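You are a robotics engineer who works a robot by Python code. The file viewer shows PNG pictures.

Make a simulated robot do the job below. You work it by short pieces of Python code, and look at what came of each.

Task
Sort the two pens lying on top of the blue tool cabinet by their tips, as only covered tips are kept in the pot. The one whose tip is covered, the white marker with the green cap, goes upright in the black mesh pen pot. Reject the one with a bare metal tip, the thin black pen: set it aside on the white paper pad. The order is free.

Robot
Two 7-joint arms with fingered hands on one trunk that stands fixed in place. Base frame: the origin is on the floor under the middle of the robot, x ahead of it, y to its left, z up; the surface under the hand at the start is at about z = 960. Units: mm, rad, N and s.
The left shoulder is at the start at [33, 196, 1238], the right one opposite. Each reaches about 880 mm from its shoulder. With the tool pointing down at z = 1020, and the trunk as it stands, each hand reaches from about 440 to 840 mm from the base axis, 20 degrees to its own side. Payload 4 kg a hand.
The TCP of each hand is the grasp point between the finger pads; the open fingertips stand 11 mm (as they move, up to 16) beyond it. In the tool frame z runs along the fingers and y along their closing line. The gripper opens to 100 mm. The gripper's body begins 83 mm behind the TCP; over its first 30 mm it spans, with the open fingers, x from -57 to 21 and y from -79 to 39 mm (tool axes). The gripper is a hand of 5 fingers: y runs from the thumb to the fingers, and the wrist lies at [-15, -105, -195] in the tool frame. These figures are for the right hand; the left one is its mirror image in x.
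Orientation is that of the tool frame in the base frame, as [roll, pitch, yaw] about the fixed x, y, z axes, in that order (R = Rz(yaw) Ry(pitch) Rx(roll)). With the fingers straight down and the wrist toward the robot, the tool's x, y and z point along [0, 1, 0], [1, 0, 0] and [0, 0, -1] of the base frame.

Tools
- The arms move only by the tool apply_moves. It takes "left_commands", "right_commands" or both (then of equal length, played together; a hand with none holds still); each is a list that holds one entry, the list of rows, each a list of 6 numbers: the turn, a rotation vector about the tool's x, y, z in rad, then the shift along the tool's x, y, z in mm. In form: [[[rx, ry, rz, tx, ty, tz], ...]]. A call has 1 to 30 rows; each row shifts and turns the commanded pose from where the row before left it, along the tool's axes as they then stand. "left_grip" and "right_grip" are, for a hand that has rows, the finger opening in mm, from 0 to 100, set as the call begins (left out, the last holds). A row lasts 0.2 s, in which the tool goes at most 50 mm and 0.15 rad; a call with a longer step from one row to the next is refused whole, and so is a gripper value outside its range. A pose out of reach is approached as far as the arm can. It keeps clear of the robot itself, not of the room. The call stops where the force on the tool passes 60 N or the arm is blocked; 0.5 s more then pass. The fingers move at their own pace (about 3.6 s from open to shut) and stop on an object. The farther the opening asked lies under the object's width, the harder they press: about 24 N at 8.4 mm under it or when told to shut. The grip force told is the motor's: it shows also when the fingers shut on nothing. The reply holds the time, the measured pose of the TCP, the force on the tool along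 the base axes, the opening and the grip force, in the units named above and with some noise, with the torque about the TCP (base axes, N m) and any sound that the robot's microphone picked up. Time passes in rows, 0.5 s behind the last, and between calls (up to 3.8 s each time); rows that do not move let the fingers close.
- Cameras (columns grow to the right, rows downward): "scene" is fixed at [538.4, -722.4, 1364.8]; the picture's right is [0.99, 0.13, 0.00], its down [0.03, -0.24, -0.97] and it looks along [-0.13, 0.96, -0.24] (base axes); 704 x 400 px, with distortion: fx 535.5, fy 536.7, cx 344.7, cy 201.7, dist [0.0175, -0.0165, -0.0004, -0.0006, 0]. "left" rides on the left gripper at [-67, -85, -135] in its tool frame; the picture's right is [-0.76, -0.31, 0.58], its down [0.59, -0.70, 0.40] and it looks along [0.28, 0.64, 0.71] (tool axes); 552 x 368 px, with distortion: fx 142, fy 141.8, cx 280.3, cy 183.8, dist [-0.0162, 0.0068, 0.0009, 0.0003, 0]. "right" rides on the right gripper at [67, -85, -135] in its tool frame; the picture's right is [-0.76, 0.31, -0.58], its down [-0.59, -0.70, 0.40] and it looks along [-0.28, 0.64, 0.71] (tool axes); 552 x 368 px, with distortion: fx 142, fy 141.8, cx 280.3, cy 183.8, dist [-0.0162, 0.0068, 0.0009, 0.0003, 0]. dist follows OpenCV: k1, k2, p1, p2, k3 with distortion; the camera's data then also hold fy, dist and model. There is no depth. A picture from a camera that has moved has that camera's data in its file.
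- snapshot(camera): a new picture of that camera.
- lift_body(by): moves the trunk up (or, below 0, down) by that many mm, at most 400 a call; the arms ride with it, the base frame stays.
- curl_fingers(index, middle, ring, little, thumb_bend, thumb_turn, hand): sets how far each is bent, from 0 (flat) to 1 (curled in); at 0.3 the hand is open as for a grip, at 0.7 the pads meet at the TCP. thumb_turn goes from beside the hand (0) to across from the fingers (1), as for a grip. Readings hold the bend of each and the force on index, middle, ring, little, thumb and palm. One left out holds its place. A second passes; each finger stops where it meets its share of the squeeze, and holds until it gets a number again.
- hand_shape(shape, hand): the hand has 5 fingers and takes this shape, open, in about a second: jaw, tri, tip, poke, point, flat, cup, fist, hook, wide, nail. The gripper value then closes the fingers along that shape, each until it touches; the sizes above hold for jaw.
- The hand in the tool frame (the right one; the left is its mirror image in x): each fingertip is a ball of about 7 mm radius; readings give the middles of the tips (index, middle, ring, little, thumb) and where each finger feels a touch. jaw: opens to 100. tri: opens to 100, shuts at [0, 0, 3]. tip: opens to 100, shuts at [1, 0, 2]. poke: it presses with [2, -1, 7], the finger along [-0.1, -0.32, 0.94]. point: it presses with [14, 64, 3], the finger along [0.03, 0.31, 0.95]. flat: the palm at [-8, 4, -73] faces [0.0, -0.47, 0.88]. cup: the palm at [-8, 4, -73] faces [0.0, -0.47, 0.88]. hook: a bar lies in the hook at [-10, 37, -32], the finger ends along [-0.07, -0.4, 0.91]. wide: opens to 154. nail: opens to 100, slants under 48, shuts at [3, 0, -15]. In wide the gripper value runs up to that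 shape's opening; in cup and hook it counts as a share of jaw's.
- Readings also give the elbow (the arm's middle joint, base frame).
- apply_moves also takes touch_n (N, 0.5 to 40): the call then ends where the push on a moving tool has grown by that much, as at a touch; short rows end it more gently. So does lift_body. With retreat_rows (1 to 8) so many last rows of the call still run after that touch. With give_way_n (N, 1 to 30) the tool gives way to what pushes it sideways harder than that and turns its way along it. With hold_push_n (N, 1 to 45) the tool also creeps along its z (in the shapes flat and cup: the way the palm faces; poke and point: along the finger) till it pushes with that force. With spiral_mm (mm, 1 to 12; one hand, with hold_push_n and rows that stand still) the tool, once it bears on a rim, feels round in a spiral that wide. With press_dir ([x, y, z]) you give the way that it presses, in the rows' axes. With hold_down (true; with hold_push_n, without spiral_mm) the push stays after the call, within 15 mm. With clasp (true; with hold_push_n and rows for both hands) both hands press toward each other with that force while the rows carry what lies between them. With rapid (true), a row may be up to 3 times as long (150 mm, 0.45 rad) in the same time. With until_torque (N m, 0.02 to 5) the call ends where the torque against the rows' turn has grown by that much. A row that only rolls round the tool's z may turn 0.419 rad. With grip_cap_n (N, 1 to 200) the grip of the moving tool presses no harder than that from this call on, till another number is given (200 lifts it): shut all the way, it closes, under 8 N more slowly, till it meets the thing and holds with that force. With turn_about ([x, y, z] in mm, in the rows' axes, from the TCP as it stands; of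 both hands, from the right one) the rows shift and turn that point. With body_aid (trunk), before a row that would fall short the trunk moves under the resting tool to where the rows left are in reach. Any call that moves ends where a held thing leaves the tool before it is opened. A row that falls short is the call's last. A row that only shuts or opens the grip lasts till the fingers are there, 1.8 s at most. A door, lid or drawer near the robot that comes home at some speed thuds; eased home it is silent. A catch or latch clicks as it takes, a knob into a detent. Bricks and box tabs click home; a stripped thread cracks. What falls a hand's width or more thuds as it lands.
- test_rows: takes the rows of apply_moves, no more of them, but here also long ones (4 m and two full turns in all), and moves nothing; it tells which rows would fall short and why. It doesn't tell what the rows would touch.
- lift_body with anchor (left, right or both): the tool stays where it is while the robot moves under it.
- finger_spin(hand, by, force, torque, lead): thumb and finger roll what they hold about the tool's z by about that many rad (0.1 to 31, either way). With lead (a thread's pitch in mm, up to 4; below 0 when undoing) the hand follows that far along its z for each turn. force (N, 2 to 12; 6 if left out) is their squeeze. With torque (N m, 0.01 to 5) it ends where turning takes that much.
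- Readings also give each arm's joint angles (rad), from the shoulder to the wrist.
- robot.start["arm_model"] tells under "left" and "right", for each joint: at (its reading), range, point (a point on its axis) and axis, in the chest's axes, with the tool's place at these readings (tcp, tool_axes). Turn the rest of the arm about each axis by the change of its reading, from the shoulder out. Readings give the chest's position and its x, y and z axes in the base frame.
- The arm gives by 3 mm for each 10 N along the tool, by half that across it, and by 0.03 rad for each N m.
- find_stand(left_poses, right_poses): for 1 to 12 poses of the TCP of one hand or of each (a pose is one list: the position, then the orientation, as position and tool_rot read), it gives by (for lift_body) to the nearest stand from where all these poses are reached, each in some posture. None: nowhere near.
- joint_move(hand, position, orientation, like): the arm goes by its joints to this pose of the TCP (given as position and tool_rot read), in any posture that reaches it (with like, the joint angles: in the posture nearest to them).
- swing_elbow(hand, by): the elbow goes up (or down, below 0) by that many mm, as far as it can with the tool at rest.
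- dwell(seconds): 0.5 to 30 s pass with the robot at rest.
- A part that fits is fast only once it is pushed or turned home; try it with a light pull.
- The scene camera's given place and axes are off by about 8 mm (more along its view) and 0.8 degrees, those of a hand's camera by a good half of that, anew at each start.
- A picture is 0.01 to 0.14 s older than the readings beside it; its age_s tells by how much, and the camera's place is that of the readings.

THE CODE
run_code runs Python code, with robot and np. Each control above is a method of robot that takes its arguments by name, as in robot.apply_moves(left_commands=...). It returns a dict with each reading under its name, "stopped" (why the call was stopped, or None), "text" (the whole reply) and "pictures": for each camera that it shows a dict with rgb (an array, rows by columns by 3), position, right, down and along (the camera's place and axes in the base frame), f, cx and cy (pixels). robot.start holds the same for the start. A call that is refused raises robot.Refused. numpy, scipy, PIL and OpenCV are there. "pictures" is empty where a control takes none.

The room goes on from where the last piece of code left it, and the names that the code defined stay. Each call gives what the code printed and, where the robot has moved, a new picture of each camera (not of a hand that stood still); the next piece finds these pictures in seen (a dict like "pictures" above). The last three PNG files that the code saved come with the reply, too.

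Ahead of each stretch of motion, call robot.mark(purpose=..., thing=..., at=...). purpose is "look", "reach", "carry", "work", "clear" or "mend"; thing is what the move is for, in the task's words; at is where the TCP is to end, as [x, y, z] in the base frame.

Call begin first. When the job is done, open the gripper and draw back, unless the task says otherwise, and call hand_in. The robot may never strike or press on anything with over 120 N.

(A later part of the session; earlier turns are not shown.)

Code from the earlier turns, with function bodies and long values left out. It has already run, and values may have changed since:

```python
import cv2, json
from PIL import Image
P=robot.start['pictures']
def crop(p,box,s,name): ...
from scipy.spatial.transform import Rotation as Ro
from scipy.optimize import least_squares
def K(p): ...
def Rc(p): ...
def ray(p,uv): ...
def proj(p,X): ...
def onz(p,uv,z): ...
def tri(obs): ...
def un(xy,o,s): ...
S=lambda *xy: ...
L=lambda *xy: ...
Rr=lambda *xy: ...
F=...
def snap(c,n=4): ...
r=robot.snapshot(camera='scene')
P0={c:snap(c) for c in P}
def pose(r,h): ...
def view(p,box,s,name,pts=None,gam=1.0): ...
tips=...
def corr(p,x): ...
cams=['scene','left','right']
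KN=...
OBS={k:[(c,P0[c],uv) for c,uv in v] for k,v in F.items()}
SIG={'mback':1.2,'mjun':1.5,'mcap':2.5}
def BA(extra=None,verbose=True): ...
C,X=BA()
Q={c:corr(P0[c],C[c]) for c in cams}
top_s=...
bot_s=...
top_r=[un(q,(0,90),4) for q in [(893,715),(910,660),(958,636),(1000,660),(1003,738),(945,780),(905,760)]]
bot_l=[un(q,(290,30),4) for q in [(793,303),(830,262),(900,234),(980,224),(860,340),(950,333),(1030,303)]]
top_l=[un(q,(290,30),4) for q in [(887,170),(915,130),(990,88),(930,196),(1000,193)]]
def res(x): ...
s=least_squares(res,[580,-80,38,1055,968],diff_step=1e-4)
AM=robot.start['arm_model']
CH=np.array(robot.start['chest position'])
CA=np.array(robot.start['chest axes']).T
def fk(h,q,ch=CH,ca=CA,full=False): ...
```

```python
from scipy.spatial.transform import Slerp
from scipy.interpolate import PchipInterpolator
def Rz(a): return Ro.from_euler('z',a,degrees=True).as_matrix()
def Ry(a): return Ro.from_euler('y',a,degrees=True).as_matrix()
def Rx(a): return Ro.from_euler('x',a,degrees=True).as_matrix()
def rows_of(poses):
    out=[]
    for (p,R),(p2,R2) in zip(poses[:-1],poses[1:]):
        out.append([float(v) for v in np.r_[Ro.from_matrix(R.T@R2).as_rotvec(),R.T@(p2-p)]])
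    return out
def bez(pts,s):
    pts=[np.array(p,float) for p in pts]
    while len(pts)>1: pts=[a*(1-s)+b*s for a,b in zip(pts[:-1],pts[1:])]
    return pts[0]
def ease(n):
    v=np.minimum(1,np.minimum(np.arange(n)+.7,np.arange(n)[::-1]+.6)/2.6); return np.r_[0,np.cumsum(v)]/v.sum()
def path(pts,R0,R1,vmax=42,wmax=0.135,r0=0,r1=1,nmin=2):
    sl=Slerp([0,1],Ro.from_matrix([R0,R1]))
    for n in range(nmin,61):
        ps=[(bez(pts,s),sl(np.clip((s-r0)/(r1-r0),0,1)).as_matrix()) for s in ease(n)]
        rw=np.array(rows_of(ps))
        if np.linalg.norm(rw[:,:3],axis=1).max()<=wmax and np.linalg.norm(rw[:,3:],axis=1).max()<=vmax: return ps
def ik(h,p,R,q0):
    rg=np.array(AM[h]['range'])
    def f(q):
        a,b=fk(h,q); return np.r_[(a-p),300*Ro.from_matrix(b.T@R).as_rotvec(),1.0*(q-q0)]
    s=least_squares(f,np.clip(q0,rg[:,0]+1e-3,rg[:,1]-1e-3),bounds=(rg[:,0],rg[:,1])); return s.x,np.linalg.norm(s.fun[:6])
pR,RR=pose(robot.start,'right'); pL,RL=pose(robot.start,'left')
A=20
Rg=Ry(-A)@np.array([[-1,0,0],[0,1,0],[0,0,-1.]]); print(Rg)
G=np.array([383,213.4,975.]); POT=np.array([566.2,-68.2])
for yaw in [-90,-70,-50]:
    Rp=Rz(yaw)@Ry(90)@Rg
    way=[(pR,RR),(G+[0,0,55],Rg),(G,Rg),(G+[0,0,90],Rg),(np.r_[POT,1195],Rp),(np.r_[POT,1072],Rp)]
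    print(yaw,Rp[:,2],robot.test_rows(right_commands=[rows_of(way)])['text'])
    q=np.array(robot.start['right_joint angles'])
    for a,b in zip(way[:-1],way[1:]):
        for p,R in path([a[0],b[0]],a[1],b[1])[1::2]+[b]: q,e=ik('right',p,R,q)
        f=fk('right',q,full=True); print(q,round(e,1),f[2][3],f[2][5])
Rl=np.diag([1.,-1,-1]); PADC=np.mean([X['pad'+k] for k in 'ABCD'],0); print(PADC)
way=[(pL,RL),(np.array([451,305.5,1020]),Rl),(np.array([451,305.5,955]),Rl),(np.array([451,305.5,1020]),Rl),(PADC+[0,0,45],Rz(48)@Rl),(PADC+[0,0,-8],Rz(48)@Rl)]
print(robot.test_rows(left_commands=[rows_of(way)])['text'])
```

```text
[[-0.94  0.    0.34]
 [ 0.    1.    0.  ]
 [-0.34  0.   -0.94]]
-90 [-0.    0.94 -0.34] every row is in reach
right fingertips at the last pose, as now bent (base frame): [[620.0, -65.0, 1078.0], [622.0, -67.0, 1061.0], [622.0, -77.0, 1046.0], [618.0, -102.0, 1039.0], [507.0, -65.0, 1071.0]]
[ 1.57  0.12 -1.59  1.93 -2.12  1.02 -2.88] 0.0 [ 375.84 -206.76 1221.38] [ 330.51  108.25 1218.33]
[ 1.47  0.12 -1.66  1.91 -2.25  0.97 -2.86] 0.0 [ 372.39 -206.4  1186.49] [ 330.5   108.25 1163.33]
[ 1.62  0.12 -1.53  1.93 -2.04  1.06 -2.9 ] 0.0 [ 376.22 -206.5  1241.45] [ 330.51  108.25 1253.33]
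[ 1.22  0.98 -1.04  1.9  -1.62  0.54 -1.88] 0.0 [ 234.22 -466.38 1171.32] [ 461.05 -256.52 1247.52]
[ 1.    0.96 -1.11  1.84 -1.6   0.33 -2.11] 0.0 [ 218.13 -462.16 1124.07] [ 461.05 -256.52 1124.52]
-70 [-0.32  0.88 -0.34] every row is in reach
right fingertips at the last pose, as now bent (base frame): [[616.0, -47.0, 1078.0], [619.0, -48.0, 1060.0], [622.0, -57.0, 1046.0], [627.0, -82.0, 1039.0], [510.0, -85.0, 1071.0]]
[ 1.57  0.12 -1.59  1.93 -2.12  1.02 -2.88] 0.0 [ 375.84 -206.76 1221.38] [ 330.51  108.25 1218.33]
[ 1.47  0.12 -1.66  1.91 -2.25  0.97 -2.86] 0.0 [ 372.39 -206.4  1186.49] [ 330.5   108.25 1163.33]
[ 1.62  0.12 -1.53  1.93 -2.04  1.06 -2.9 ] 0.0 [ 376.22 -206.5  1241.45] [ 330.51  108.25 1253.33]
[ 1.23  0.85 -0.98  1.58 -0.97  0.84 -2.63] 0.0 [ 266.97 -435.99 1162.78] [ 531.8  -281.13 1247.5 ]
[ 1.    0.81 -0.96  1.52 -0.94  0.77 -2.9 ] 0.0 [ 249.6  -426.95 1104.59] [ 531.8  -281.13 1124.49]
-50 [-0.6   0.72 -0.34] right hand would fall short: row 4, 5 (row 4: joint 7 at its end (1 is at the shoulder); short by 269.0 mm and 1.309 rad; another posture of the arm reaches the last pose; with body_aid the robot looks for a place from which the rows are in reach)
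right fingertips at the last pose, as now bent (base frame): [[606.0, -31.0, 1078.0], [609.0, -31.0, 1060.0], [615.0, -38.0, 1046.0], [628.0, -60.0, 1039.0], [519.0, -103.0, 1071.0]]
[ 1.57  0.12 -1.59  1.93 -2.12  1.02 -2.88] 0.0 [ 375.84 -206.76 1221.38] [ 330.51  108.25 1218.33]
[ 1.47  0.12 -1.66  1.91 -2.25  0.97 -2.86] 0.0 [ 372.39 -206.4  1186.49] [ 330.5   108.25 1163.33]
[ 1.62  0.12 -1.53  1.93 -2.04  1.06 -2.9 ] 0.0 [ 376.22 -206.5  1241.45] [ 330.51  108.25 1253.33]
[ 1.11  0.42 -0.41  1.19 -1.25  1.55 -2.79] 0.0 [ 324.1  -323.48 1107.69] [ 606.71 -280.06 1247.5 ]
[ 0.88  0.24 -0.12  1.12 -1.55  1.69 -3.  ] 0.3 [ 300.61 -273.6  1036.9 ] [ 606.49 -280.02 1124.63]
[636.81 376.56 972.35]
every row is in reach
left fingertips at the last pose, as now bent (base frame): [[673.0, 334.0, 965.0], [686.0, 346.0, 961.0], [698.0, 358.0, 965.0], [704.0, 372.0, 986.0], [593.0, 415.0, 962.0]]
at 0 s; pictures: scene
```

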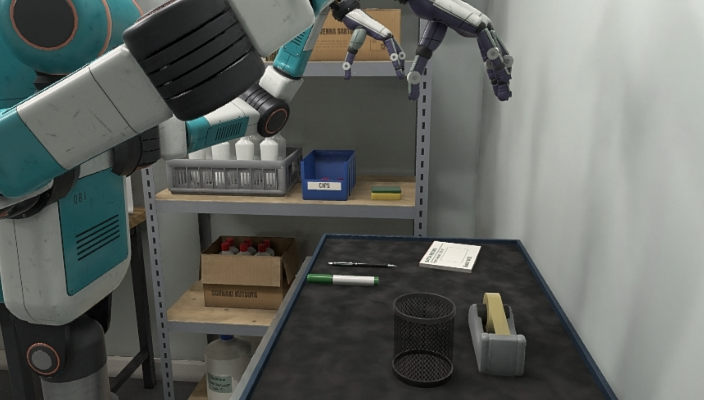

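```python
CMD={'right':(pR,RR),'left':(pL,RL)}
def show(r,h):
    print('stopped:',r['stopped'],'t',r['t'])
    for k,v in r.items():
        if k.startswith(h) or k in('chest position',) or 'sound' in k: print('  ',k,v)
def run(h,ps,grip=None,**kw):
    global last
    a={h+'_commands':[rows_of(ps)]}
    if grip is not None: a[h+'_grip']=grip
    last=robot.apply_moves(**a,**kw); CMD[h]=ps[-1] if not last['stopped'] else pose(last,h)
    print(last['text']); p,R=pose(last,h); print('err',p-ps[-1][0],np.degrees(Ro.from_matrix(R@ps[-1][1].T).as_rotvec())); return last
PRE=G+[-4,0,42]
robot.mark(purpose='reach',thing='white marker with the green cap',at=G.tolist())
r=robot.hand_shape(shape='tri',hand='right'); print(r['right_fingertips'])
ps=path([pR,[430,180,1200],PRE+[-8,0,90],PRE],RR,Rg,r1=0.93); print(len(ps))
r=run('right',ps,grip=42)
```

```text
[[8.6, 55.4, -0.3], [-9.2, 57.3, 3.3], [-23.8, -15.9, -34.6], [-35.0, -12.7, -40.8], [0.9, -57.8, 3.4]]
21
t: 5.7
left_position: [461.9, 455.1, 1341.8]
left_tool_rot: [-3.139, 0.001, 1.572]
left_wrist_force: [0.3, -0.2, 0.8]
left_wrist_torque: [-0.01, 0.01, -0.01]
left_grip_width: 99.8
left_finger_force: 0.0
left_shape: jaw
left_bend: [0.3, 0.3, 0.3, 0.3, 0.3, 0.98]
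left_finger forces: [0.0, 0.0, 0.0, 0.0, 0.1, 0.1]
left_fingertips: [[-5.8, 55.1, 0.8], [11.1, 57.3, 4.1], [27.7, 57.8, -0.1], [43.1, 52.9, -21.2], [0.0, -58.0, 2.5]]
left_joint angles: [1.6, 1.105, -0.492, 1.527, 1.241, -2.012, 0.192]
left_elbow: [201.9, 498.2, 1259.9]
right_position: [377.4, 214.8, 1017.8]
right_tool_rot: [3.138, 0.351, 3.135]
right_wrist_force: [-0.2, 0.2, 0.0]
right_wrist_torque: [0.01, 0.02, 0.05]
right_grip_width: 42.7
right_finger_force: 0.1
right_shape: tri
right_bend: [0.54, 0.54, 0.94, 0.96, 0.53, 1.0]
right_finger forces: [0.1, 0.1, 0.1, 0.0, 0.1, 0.1]
right_fingertips: [[8.6, 27.8, 3.4], [-9.4, 28.1, 2.7], [-23.5, -16.4, -40.9], [-33.0, -15.7, -48.5], [0.0, -28.8, 2.4]]
right_joint angles: [1.6, 0.112, -1.653, 1.944, -2.154, 0.974, -2.801]
right_elbow: [377.9, -204.9, 1230.3]
right joints allow a turn about the tool's z of: [1.92, -0.175]
trunk travel left (down, up): [-435.0, 311.0]
chest position: [13.2, -0.7, 1237.7]
chest axes: [[0.9991, 0.0, -0.0427], [0.0, 1.0, -0.0002], [0.0427, 0.0002, 0.9991]]
err [-1.6  1.4  0.8] [ 0.19 -0.11 -0.31]
at 6 s; pictures: scene, right
```

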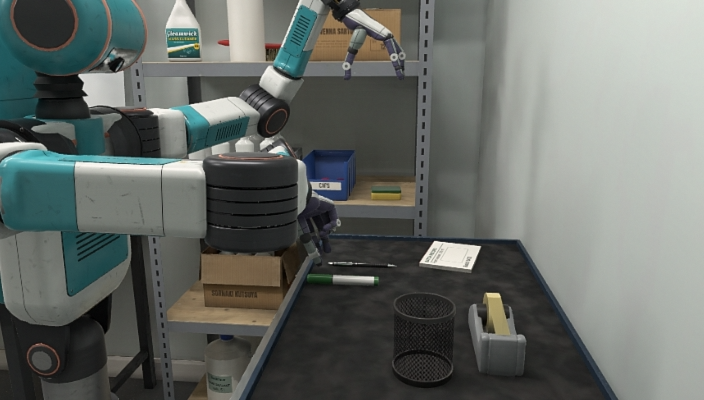

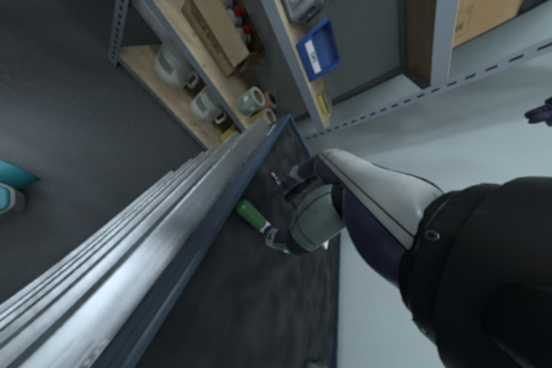

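```python
P1={c:snap(c) for c in cams}; Q1={c:corr(P1[c],C[c]) for c in cams}
def wtips(r,h):
    p,R=pose(r,h); return p+np.array(r[h+'_fingertips'])@R.T
T1=wtips(last,'right'); print(T1)
pts=list(T1[[0,1,4]])+[X[k] for k in ['mback','mjun','mcap','penend','pentip','cFL']]
view(Q1['right'],(220,105,330,270),7,'a.png',pts,0.6)
view(Q1['left'],(370,120,552,300),6,'b.png',pts,0.7)
view(Q1['scene'],(290,200,410,300),9,'c.png',pts,0.7)
```

```text
[[ 370.64  242.66 1011.74]
 [ 387.31  242.84 1018.59]
 [ 385.32  198.2  1064.23]
 [ 391.63  198.83 1074.64]
 [ 378.07  186.   1015.45]]
at 6 s; pictures: a.png, b.png, c.png
```

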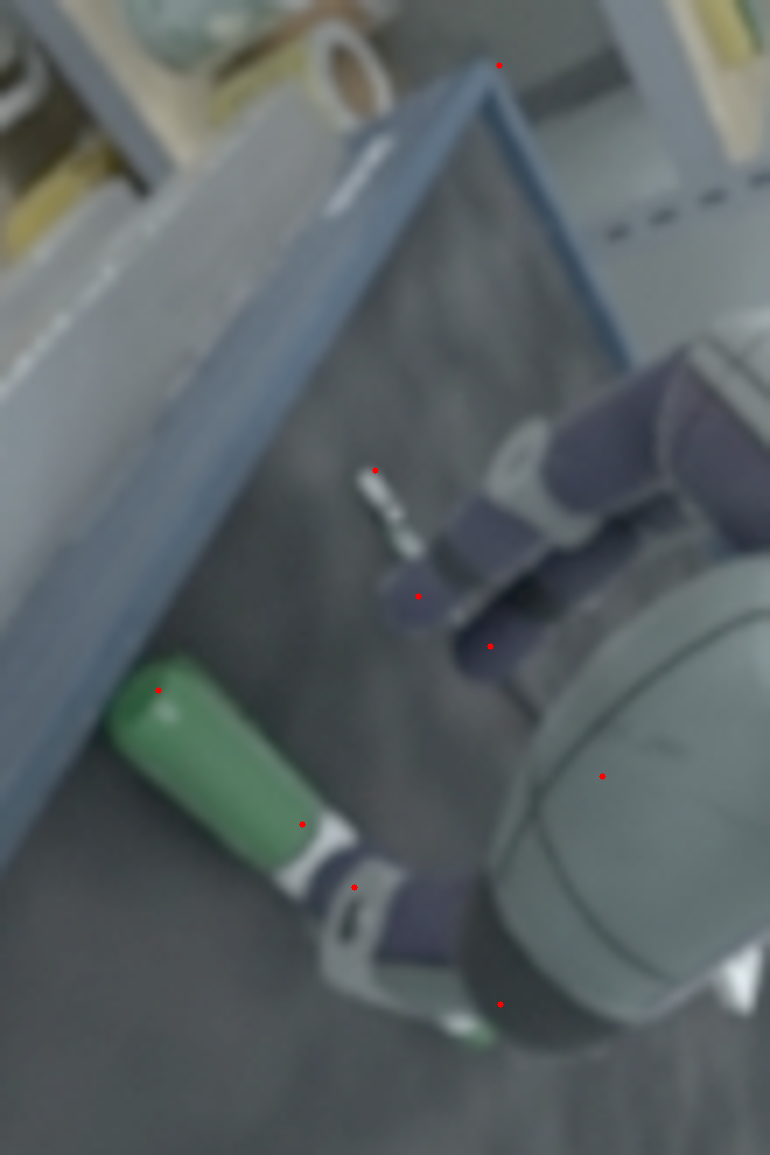

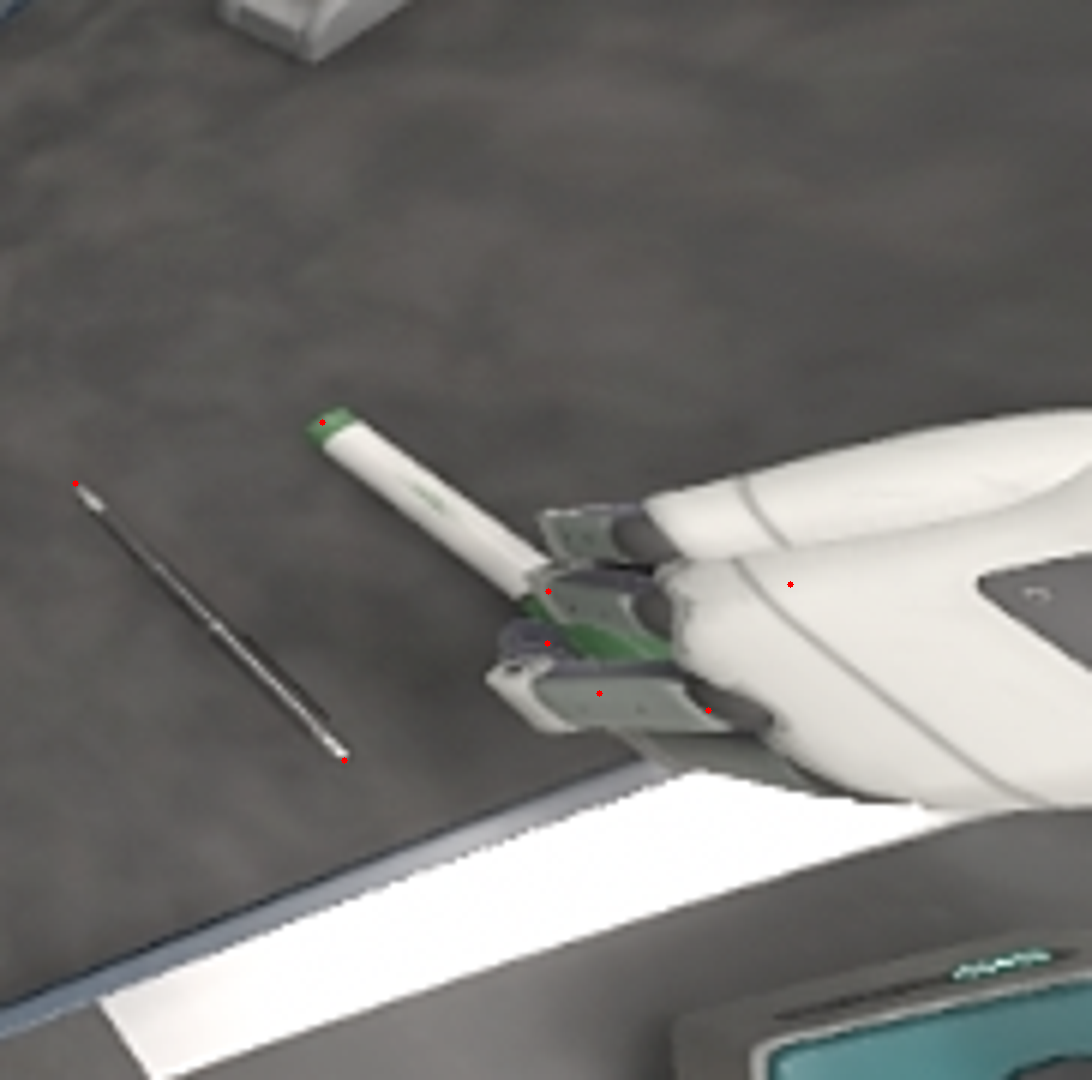

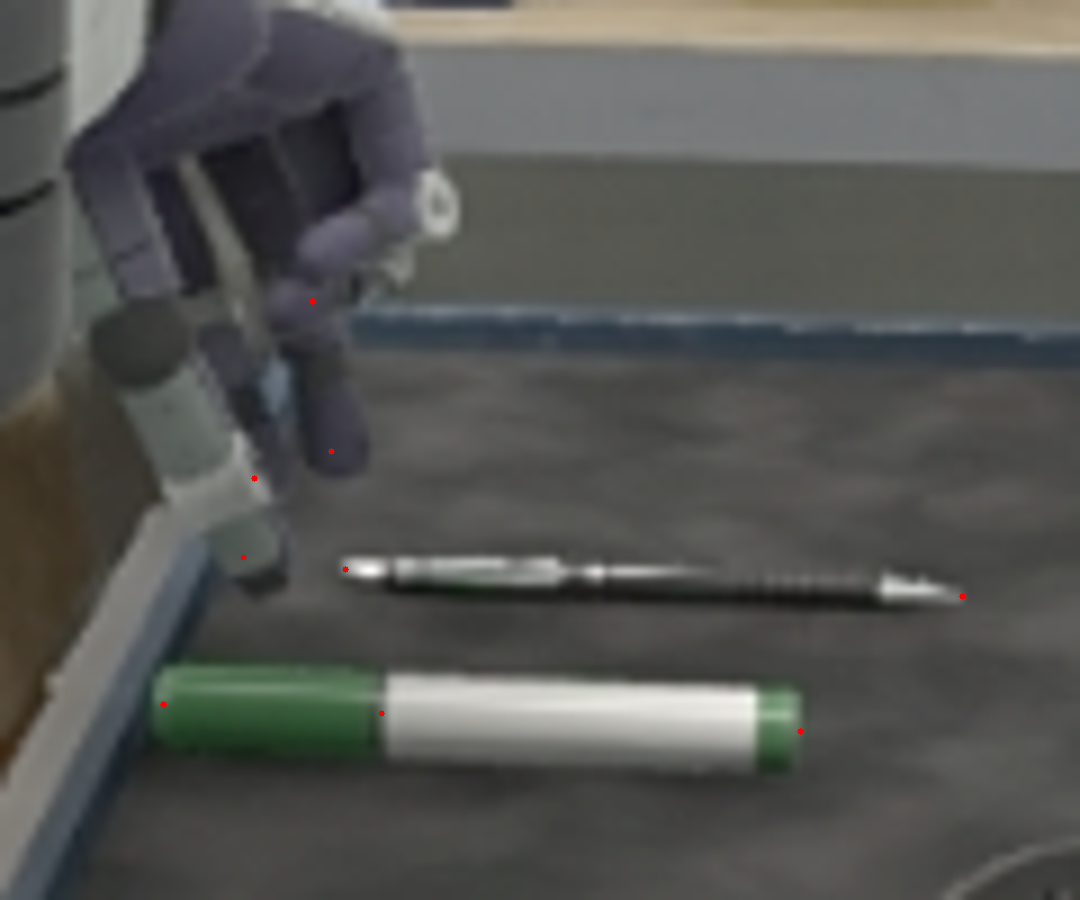

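```python
u=lambda *xy:('right',P1['right'],un(xy,(220,105),7))
OBS['penend'].append(u(364,472)); OBS['cFL'].append(u(484,58)); OBS['mcap'].append(u(140,690)); OBS['mjun'].append(u(303,840))
OBS['mcap'][1]=('left',P0['left'],un((1062,575),(370,175),9)); SIG['mcap']=1.2
KN+=[('right',P1['right'],T1[0],un((415,598),(220,105),7),.8),('right',P1['right'],T1[1],un((486,650),(220,105),7),.8),('scene',P1['scene'],T1[1],un((335,447),(290,200),9),.6)]
C,X=BA()
Q={c:corr(P0[c],C[c]) for c in cams}
for nm,a,b in [('cap',(300,318),(300,422)),('barrel',(640,335),(640,437)),('pen',(760,194),(760,243))]:
    d=np.linalg.norm(X['mjun' if nm!='pen' else 'pentip']-Q['scene']['position']); print(nm,d*np.linalg.norm(ray(Q['scene'],un(a,(295,245),11))[1]-ray(Q['scene'],un(b,(295,245),11))[1]))
for nm,v in {'dispNL':[S(962,570),L(783,190),Rr(985,597)],'dispFLb':[L(528,403),Rr(803,516)],'roll':[S(1012,366),L(560,285),Rr(885,487)]}.items(): print(nm,tri([(Q[c],uv) for c,uv in v]))
```

```text
cost 10.82416483011393
scene [-0.67  0.65  0.41] [ 2.09 -0.64 -7.83]
left [-0.48 -0.06  0.01] [ 4.16 -0.9   2.97]
right [-0.29  0.14  0.18] [ 1.61 -0.04 -3.42]
padA [566.88 316.14 970.55] [1.27 1.83 1.54] [ 0.07  0.25  0.22 -0.37 -0.23 -0.17]
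padB [603.56 461.44 970.6 ] [1.55 2.41 1.58] [ 0.09  0.1   0.04  0.26  0.02 -0.01]
padC [707.3  436.56 970.59] [1.88 2.55 1.59] [ 0.45  0.07  0.22  0.14 -0.22  0.16]
padD [669.36 290.56 970.45] [1.45 1.98 1.57] [ 0.11 -0.23  0.2  -0.32 -0.19  0.02]
pentip [521.65 304.5  965.82] [1.28 1.86 1.53] [-0.43 -0.21 -0.46 -0.29  0.11  0.14]
penend [379.18 304.36 966.03] [1.07 1.65 1.44] [ 0.14  0.36  0.07  0.11  0.13 -0.09]
mback [490.09 212.92 969.95] [1.53 2.18 2.15] [ 0.12  0.14  0.26  0.15 -0.08 -0.24]
mjun [402.16 211.22 972.22] [1.47 2.05 2.56] [ 0.07 -0.63  0.85 -0.53  0.05 -0.84 -0.69 -0.88]
mcap [353.47 212.19 969.81] [1.34 1.76 1.95] [ 0.39 -0.13  0.13  0.17 -0.06  0.  ]
cFL [341.67 486.18 971.04] [1.69 2.3  1.82] [-0.92  0.09 -0.08 -0.01  0.85  0.24]
cFR [797.92 489.86 971.11] [2.19 3.2  1.89] [-0.12  0.11 -0.35 -0.11  0.04  0.06]
cNR [ 796.46 -182.6   971.23] [3.53 4.81 2.1 ] [-0.09  0.37  0.87  0.37]
[ 0.28 -0.16  0.05 -0.31  0.29  0.1  -0.36 -0.11 -0.22  0.03 -0.18  0.58 -0.05 -0.24  0.32 -0.2  -0.26  0.26 -0.39 -0.01  0.01  0.29  0.06 -0.11  0.24 -0.39
  0.   -0.2 ]
cap 17.750278451277588
barrel 17.410026231285233
pen 9.074708558858829
dispNL (array([ 643.32,  -66.96, 1018.22]), [array([-0.16,  0.75]), array([ 0.77, -1.06]), array([-0.56, -0.17])])
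dispFLb (array([644.28,  76.76, 962.77]), [array([-0.13, -0.05]), array([-0.04,  0.12])])
roll (array([ 671.22,   41.46, 1031.79]), [array([ 0.22, -0.59]), array([-0.7 ,  0.45]), array([0.29, 0.55])])
at 6 s; pictures: none, as the robot has not moved
```

```python
A=13
Rg=Ry(-A)@np.array([[-1,0,0],[0,1,0],[0,0,-1.]])
G=np.array([381.5,211.8,973.5])
robot.mark(purpose='reach',thing='white marker with the green cap',at=G.tolist())
p,R=CMD['right']
ps=path([p,G+[0,0,20],G],R,Rg,vmax=5,r1=0.7); print(len(ps))
r=run('right',ps,grip=34,touch_n=2.5)
print(wtips(r,'right'))
```

```text
13
t: 8.4
left_position: [461.9, 455.1, 1341.8]
left_tool_rot: [-3.139, 0.001, 1.572]
left_wrist_force: [0.4, 0.1, -0.2]
left_wrist_torque: [-0.02, -0.02, 0.0]
left_grip_width: 99.8
left_finger_force: 0.0
left_shape: jaw
left_bend: [0.3, 0.3, 0.3, 0.3, 0.3, 0.98]
left_finger forces: [0.0, 0.0, 0.1, 0.0, 0.0, 0.0]
left_fingertips: [[-5.8, 55.1, 0.8], [11.1, 57.3, 4.1], [27.7, 57.8, -0.1], [43.1, 52.9, -21.2], [0.0, -58.0, 2.5]]
left_joint angles: [1.6, 1.105, -0.492, 1.527, 1.241, -2.012, 0.192]
left_elbow: [201.9, 498.2, 1259.9]
right_position: [382.3, 213.5, 972.5]
right_tool_rot: [3.139, 0.224, 3.14]
right_wrist_force: [-0.1, 0.0, -0.1]
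right_wrist_torque: [0.03, -0.02, 0.0]
right_grip_width: 34.7
right_finger_force: 0.1
right_shape: tri
right_bend: [0.57, 0.56, 0.94, 0.96, 0.57, 1.0]
right_finger forces: [0.1, 0.1, 0.1, 0.0, 0.0, 0.0]
right_fingertips: [[8.9, 24.5, 4.2], [-9.0, 24.5, 4.6], [-23.5, -16.4, -40.9], [-33.0, -15.7, -48.5], [0.2, -25.2, 3.1]]
right_joint angles: [1.524, 0.124, -1.688, 1.854, -2.061, 0.878, -2.897]
right_elbow: [374.0, -208.2, 1203.5]
right joints allow a turn about the tool's z of: [2.094, 0.0]
trunk travel left (down, up): [-435.0, 311.0]
chest position: [13.2, -0.7, 1237.7]
chest axes: [[0.9991, 0.0, -0.0427], [0.0, 1.0, -0.0002], [0.0427, 0.0002, 0.9991]]
err [ 0.8  1.7 -1. ] [ 0.14  0.17 -0.06]
[[ 374.58  238.02  966.49]
 [ 392.12  238.    970.08]
 [ 396.11  196.97 1017.56]
 [ 403.69  197.64 1027.08]
 [ 382.77  188.31  969.37]]
at 8 s; pictures: scene, right
```

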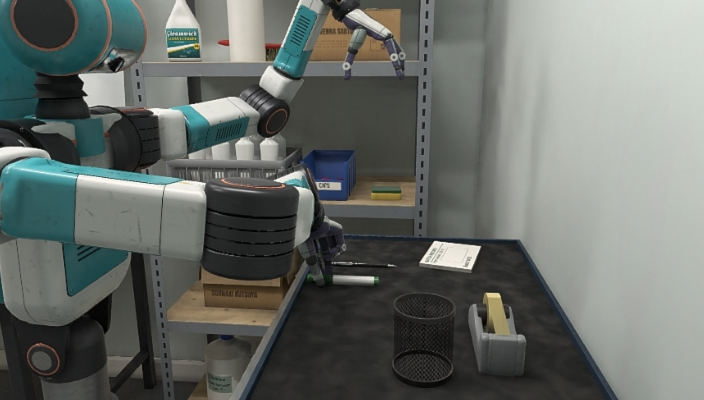

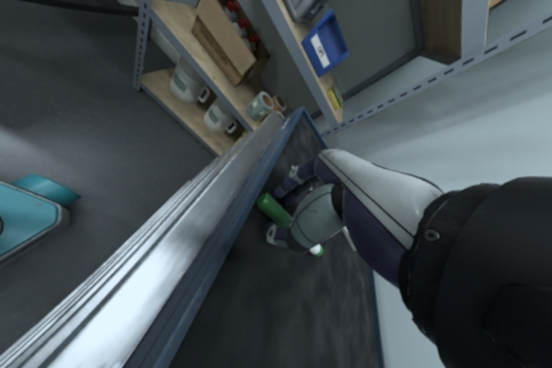

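```python
P2={c:snap(c) for c in cams}; Q2={c:corr(P2[c],C[c]) for c in cams}
T2=wtips(last,'right')
pts=list(T2[[0,1,4]])+[X[k] for k in ['mback','mjun','mcap','penend','pentip','cFL']]
view(Q2['right'],(240,150,340,270),9,'a.png',pts,0.6)
view(Q2['scene'],(295,235,395,300),11,'c.png',pts,0.7)
```

```text
at 8 s; pictures: a.png, c.png
```

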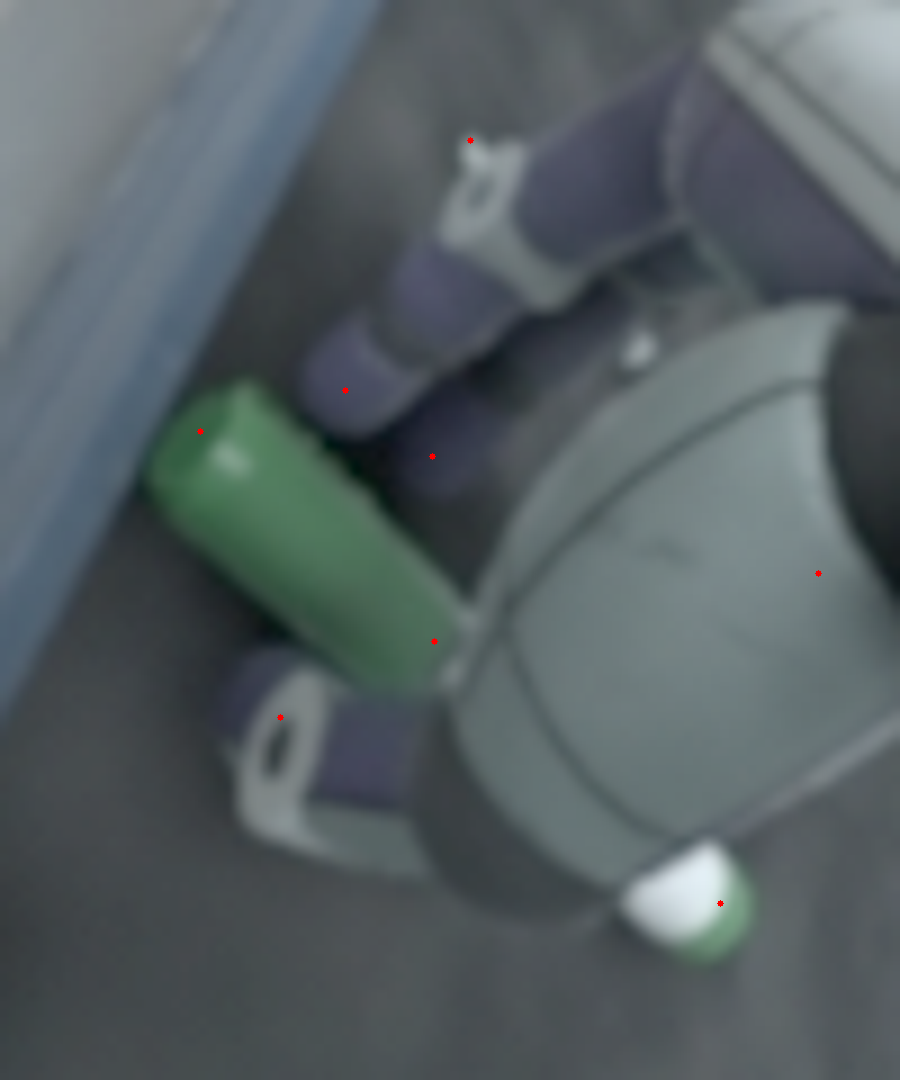

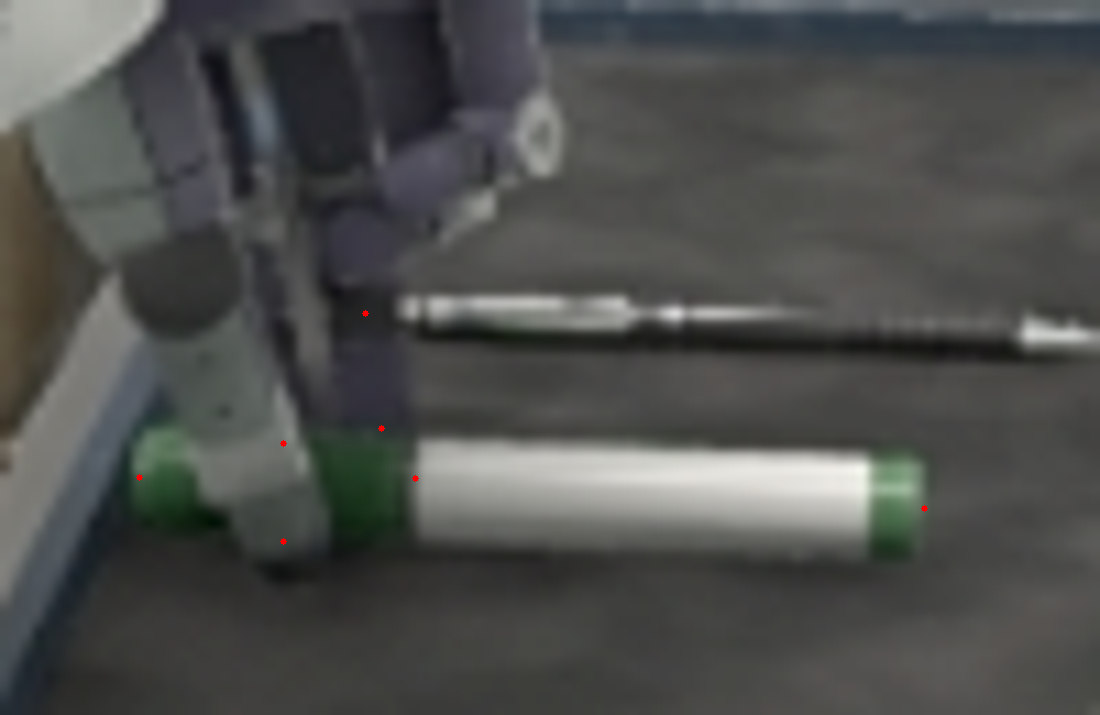

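```python
def brief(r,h):
    print('stopped',r['stopped'])
    o='left' if h=='right' else 'right'
    print('\n'.join(l for l in r['text'].split('\n') if not l.startswith((o,'chest','trunk'))))
def run(h,ps,grip=None,**kw):
    global last
    a={h+'_commands':[rows_of(ps)]}
    if grip is not None: a[h+'_grip']=grip
    last=robot.apply_moves(**a,**kw); CMD[h]=ps[-1] if not last['stopped'] else pose(last,h)
    brief(last,h); p,R=pose(last,h); print('err',p-ps[-1][0],np.degrees(Ro.from_matrix(R@ps[-1][1].T).as_rotvec())); return last
r=run('right',[CMD['right']]*2,grip=4,grip_cap_n=14)
T2=wtips(last,'right'); print(T2)
view(corr(r['pictures']['right'],C['right']),(240,150,340,270),9,'a.png',list(T2[[0,1,4]])+[X[k] for k in ['mback','mjun','mcap']],0.6)
```

```text
stopped None
t: 10.5
right_position: [382.3, 213.4, 972.7]
right_tool_rot: [3.138, 0.226, 3.14]
right_wrist_force: [-0.2, 0.8, 0.8]
right_mean force: [0.06, 0.01, 0.09]
right_wrist_torque: [0.01, -0.03, 0.04]
right_grip_width: 17.8
right_finger_force: 14.0
right_shape: tri
right_bend: [0.65, 0.66, 0.97, 1.0, 0.63, 1.0]
right_finger forces: [5.9, 5.6, 0.0, 0.1, 11.7, 0.0]
right_fingertips: [[7.8, 15.0, 4.0], [-9.5, 13.3, 3.0], [-23.1, -17.8, -45.9], [-31.4, -16.1, -55.1], [0.2, -14.5, 1.7]]
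right_touch: [[7.6, 11.4, 2.7], [-7.5, 10.2, 6.2], -, -, [-0.3, -10.2, 3.1]]
right_joint angles: [1.524, 0.124, -1.688, 1.854, -2.061, 0.878, -2.897]
right_elbow: [374.0, -208.2, 1203.5]
right joints allow a turn about the tool's z of: [2.094, 0.0]
err [ 0.8  1.6 -0.8] [ 0.2   0.05 -0.05]
[[ 375.61  228.42  967.11]
 [ 392.24  226.69  971.95]
 [ 394.51  195.42 1022.55]
 [ 400.54  197.07 1033.38]
 [ 382.47  198.91  970.95]]
Traceback (most recent call last):
  File "code12", line 14, in <module>
    view(corr(r['pictures']['right'],C['right']),(240,150,340,270),9,'a.png',list(T2[[0,1,4]])+[X[k] for k in ['mback','mjun','mcap']],0.6)
              ~~~~~~~~~~~~~^^^^^^^^^
KeyError: 'right'
at 10 s; pictures: scene, right
```

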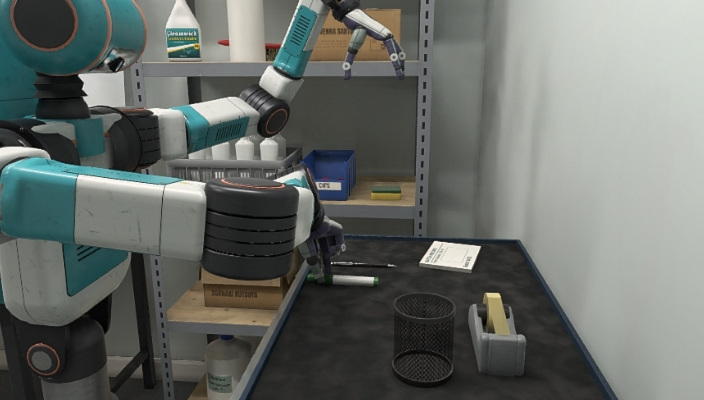

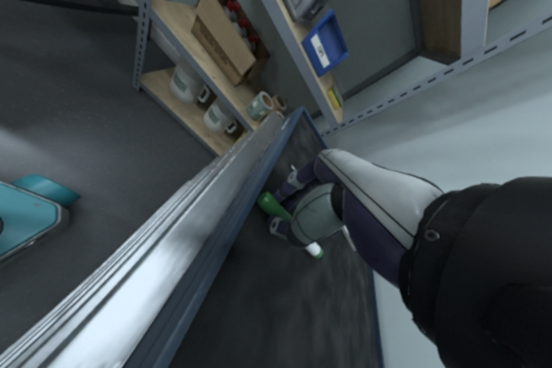

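```python
P3={c:snap(c,2) for c in cams}; r3=last
robot.mark(purpose='carry',thing='white marker with the green cap',at=[566,-70,1075])
p,R=CMD['right']
ps=path([p,p+[0,0,30],p+[6,-6,55]],R,R,vmax=14); print(len(ps))
r=run('right',ps)
P4={c:snap(c,3) for c in cams}; Q4={c:corr(P4[c],C[c]) for c in cams}; r4=last
Image.fromarray(np.hstack([P3['right']['rgb'][160:280,240:340],P4['right']['rgb'][160:280,240:340]])).resize((1400,840),Image.BICUBIC).save('a.png')
view(Q4['scene'],(295,205,405,290),10,'c.png',None,0.7)
view(Q4['left'],(400,150,552,280),7,'b.png',None,0.7)
```

```text
8
stopped None
t: 12.4
right_position: [385.3, 206.7, 1027.4]
right_tool_rot: [3.139, 0.224, 3.14]
right_wrist_force: [-0.1, 0.3, 0.2]
right_wrist_torque: [0.02, 0.0, 0.0]
right_grip_width: 12.9
right_finger_force: 9.3
right_shape: tri
right_bend: [0.64, 0.68, 1.0, 1.0, 0.65, 1.0]
right_finger forces: [6.1, 2.2, 0.0, 0.1, 7.9, 0.1]
right_fingertips: [[7.8, 13.2, 3.6], [-8.8, 11.3, 3.0], [-23.1, -19.2, -55.4], [-31.5, -17.2, -62.7], [0.2, -14.5, 1.7]]
right_touch: [[7.7, 9.8, 4.0], [-7.7, 5.9, 5.7], -, -, [0.8, -10.6, 4.3]]
right_joint angles: [1.613, 0.15, -1.616, 1.874, -1.929, 0.923, -2.937]
right_elbow: [379.6, -217.0, 1234.7]
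right joints allow a turn about the tool's z of: [2.269, 0.0]
err [-2.2  0.9 -1.1] [ 0.14  0.17 -0.06]
at 12 s; pictures: scene, right, a.png, c.png, b.png
```

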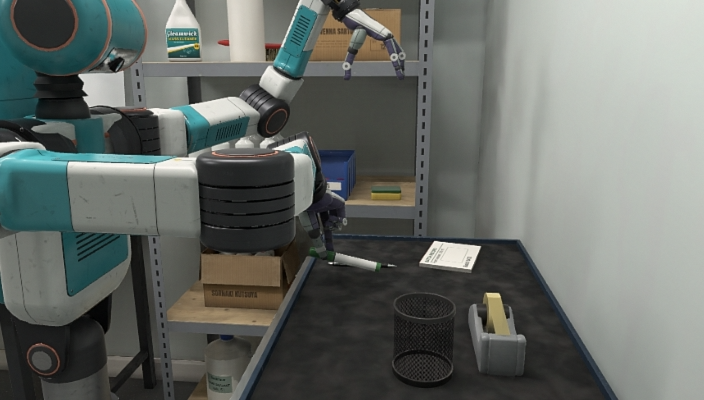

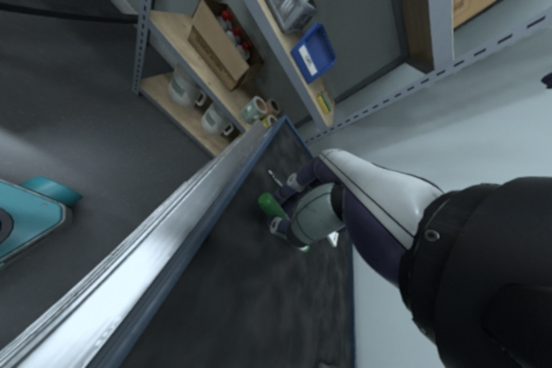

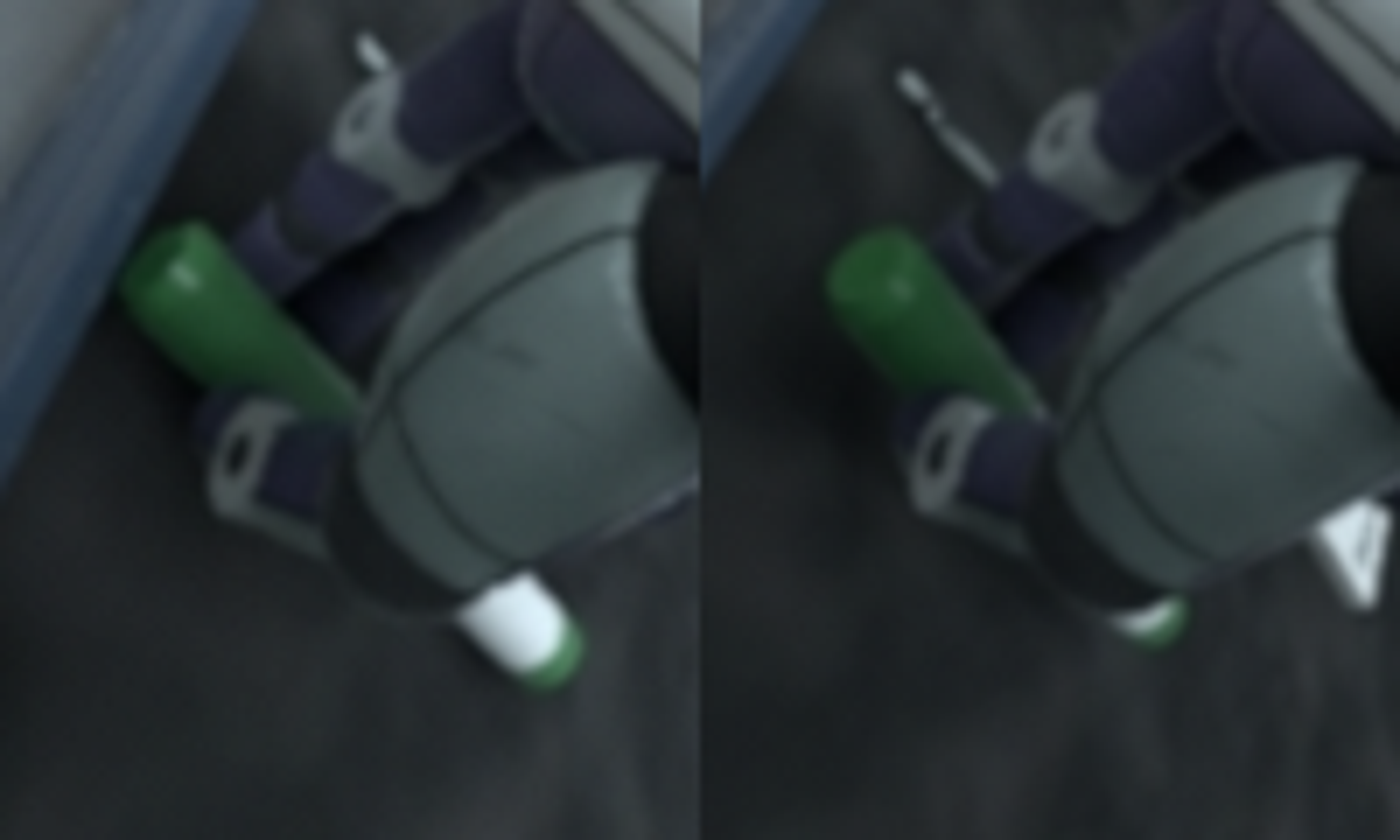

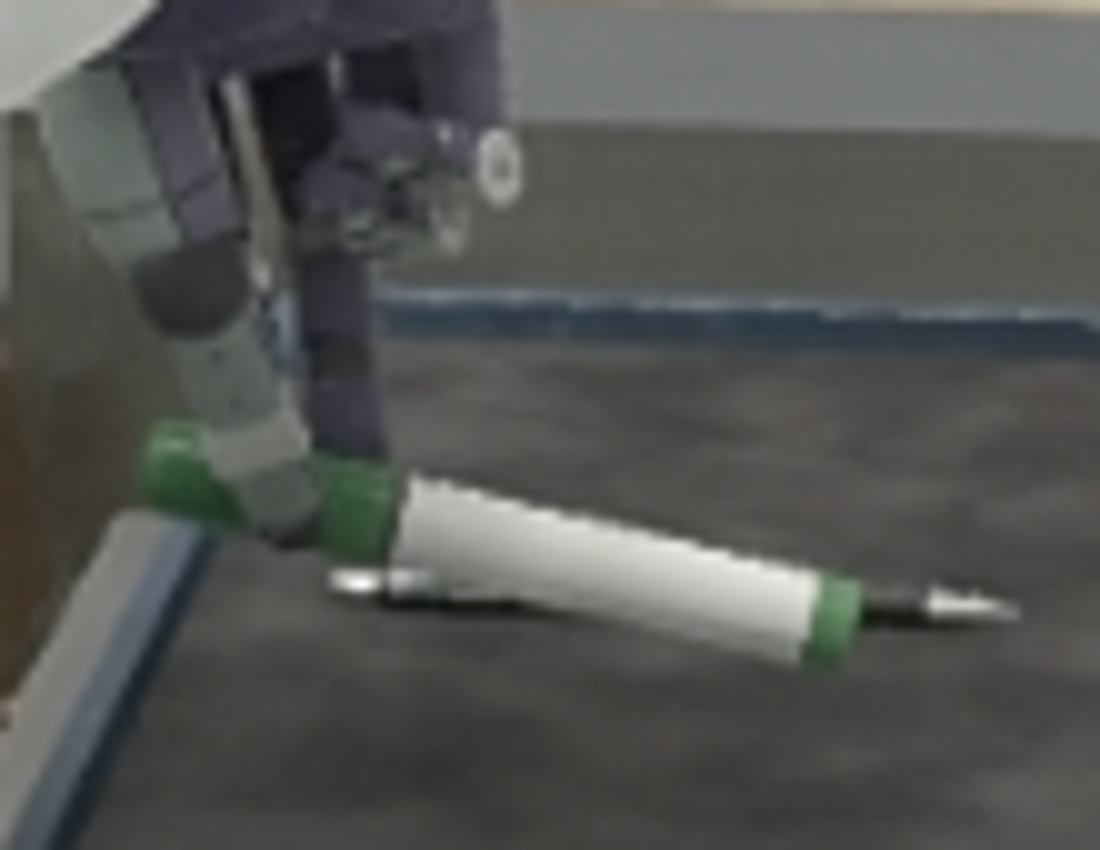

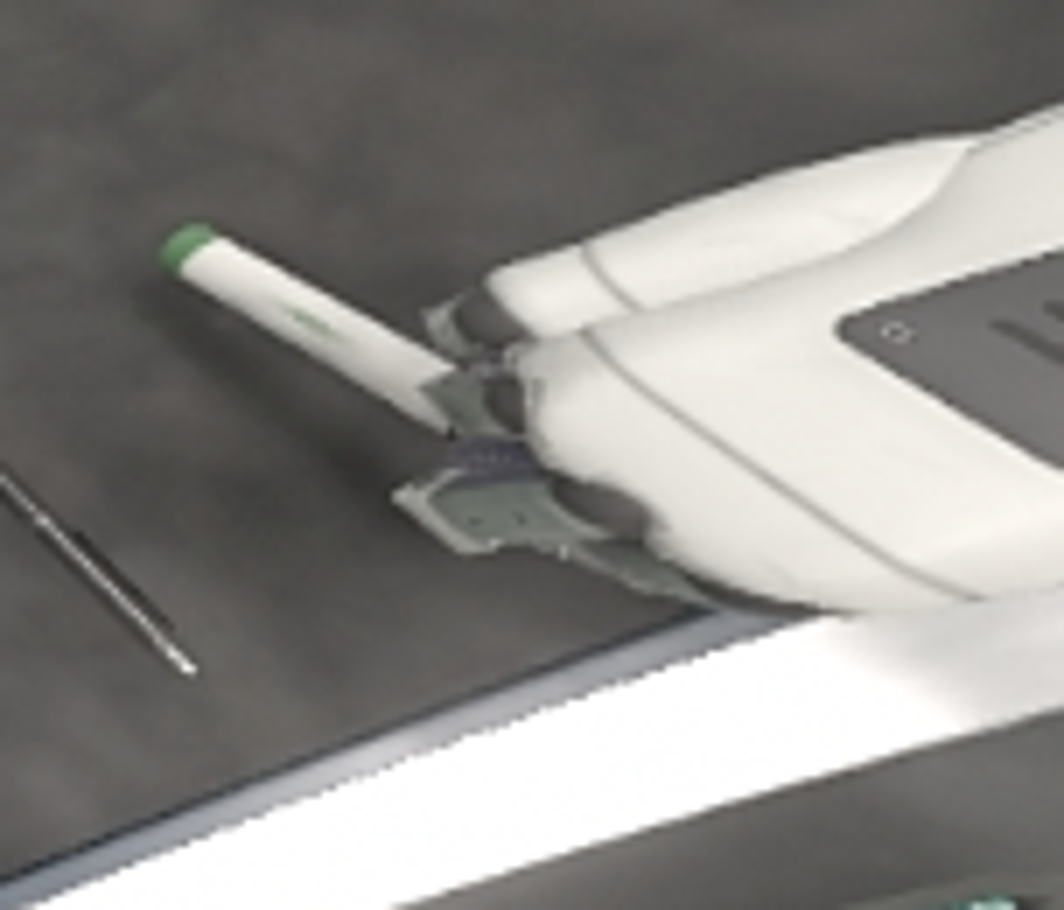

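```python
Xb,e=tri([(Q4['scene'],un((855,624),(295,205),10)),(Q4['left'],un((178,243),(400,150),7))]); print(Xb,e)
Xc,e=tri([(Q4['scene'],un((143,461),(295,205),10)),(Q4['right'],un((865-700,265),(240,160),7))]); print(Xc,e)
p,R=pose(r4,'right'); mb=R.T@(Xb-p); mc=R.T@(Xc-p); print(mb,mc,np.linalg.norm(mb-mc),(mb-mc)/np.linalg.norm(mb-mc))
r=robot.dwell(seconds=0.5); brief(r,'right')
p5=snap('scene',3)
Image.fromarray(np.vstack([P4['scene']['rgb'][235:280,295:405],p5['rgb'][235:280,295:405]])).resize((1100,900),Image.BICUBIC).save('a.png')
```

```text
[492.9  209.87 998.99] [array([ 0.06, -0.02]), array([0.06, 0.03])]
[ 359.32  203.3  1028.02] [array([-0.14,  0.11]), array([0.26, 0.  ])]
[-98.59   3.2   51.61] [25.19 -3.42 -6.38] 136.85804158141147 [-0.9   0.05  0.42]
stopped None
t: 12.9
right_position: [385.3, 206.7, 1027.3]
right_tool_rot: [3.139, 0.224, 3.14]
right_wrist_force: [-0.3, -0.5, -0.5]
right_mean force: [0.09, 0.01, -0.32]
right_wrist_torque: [-0.01, -0.01, -0.01]
right_grip_width: 12.9
right_finger_force: 9.6
right_shape: tri
right_bend: [0.64, 0.68, 1.0, 1.0, 0.65, 1.0]
right_finger forces: [6.1, 2.2, 0.0, 0.0, 7.9, 0.0]
right_fingertips: [[7.8, 13.2, 3.6], [-8.8, 11.3, 3.0], [-23.1, -19.2, -55.4], [-31.5, -17.2, -62.7], [0.2, -14.5, 1.7]]
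right_touch: [[6.9, 10.0, 3.7], [-7.7, 6.1, 6.0], -, -, [1.2, -10.4, 4.3]]
right_joint angles: [1.613, 0.148, -1.616, 1.874, -1.929, 0.923, -2.937]
right_elbow: [379.6, -217.0, 1234.7]
at 13 s; pictures: scene, a.png
```

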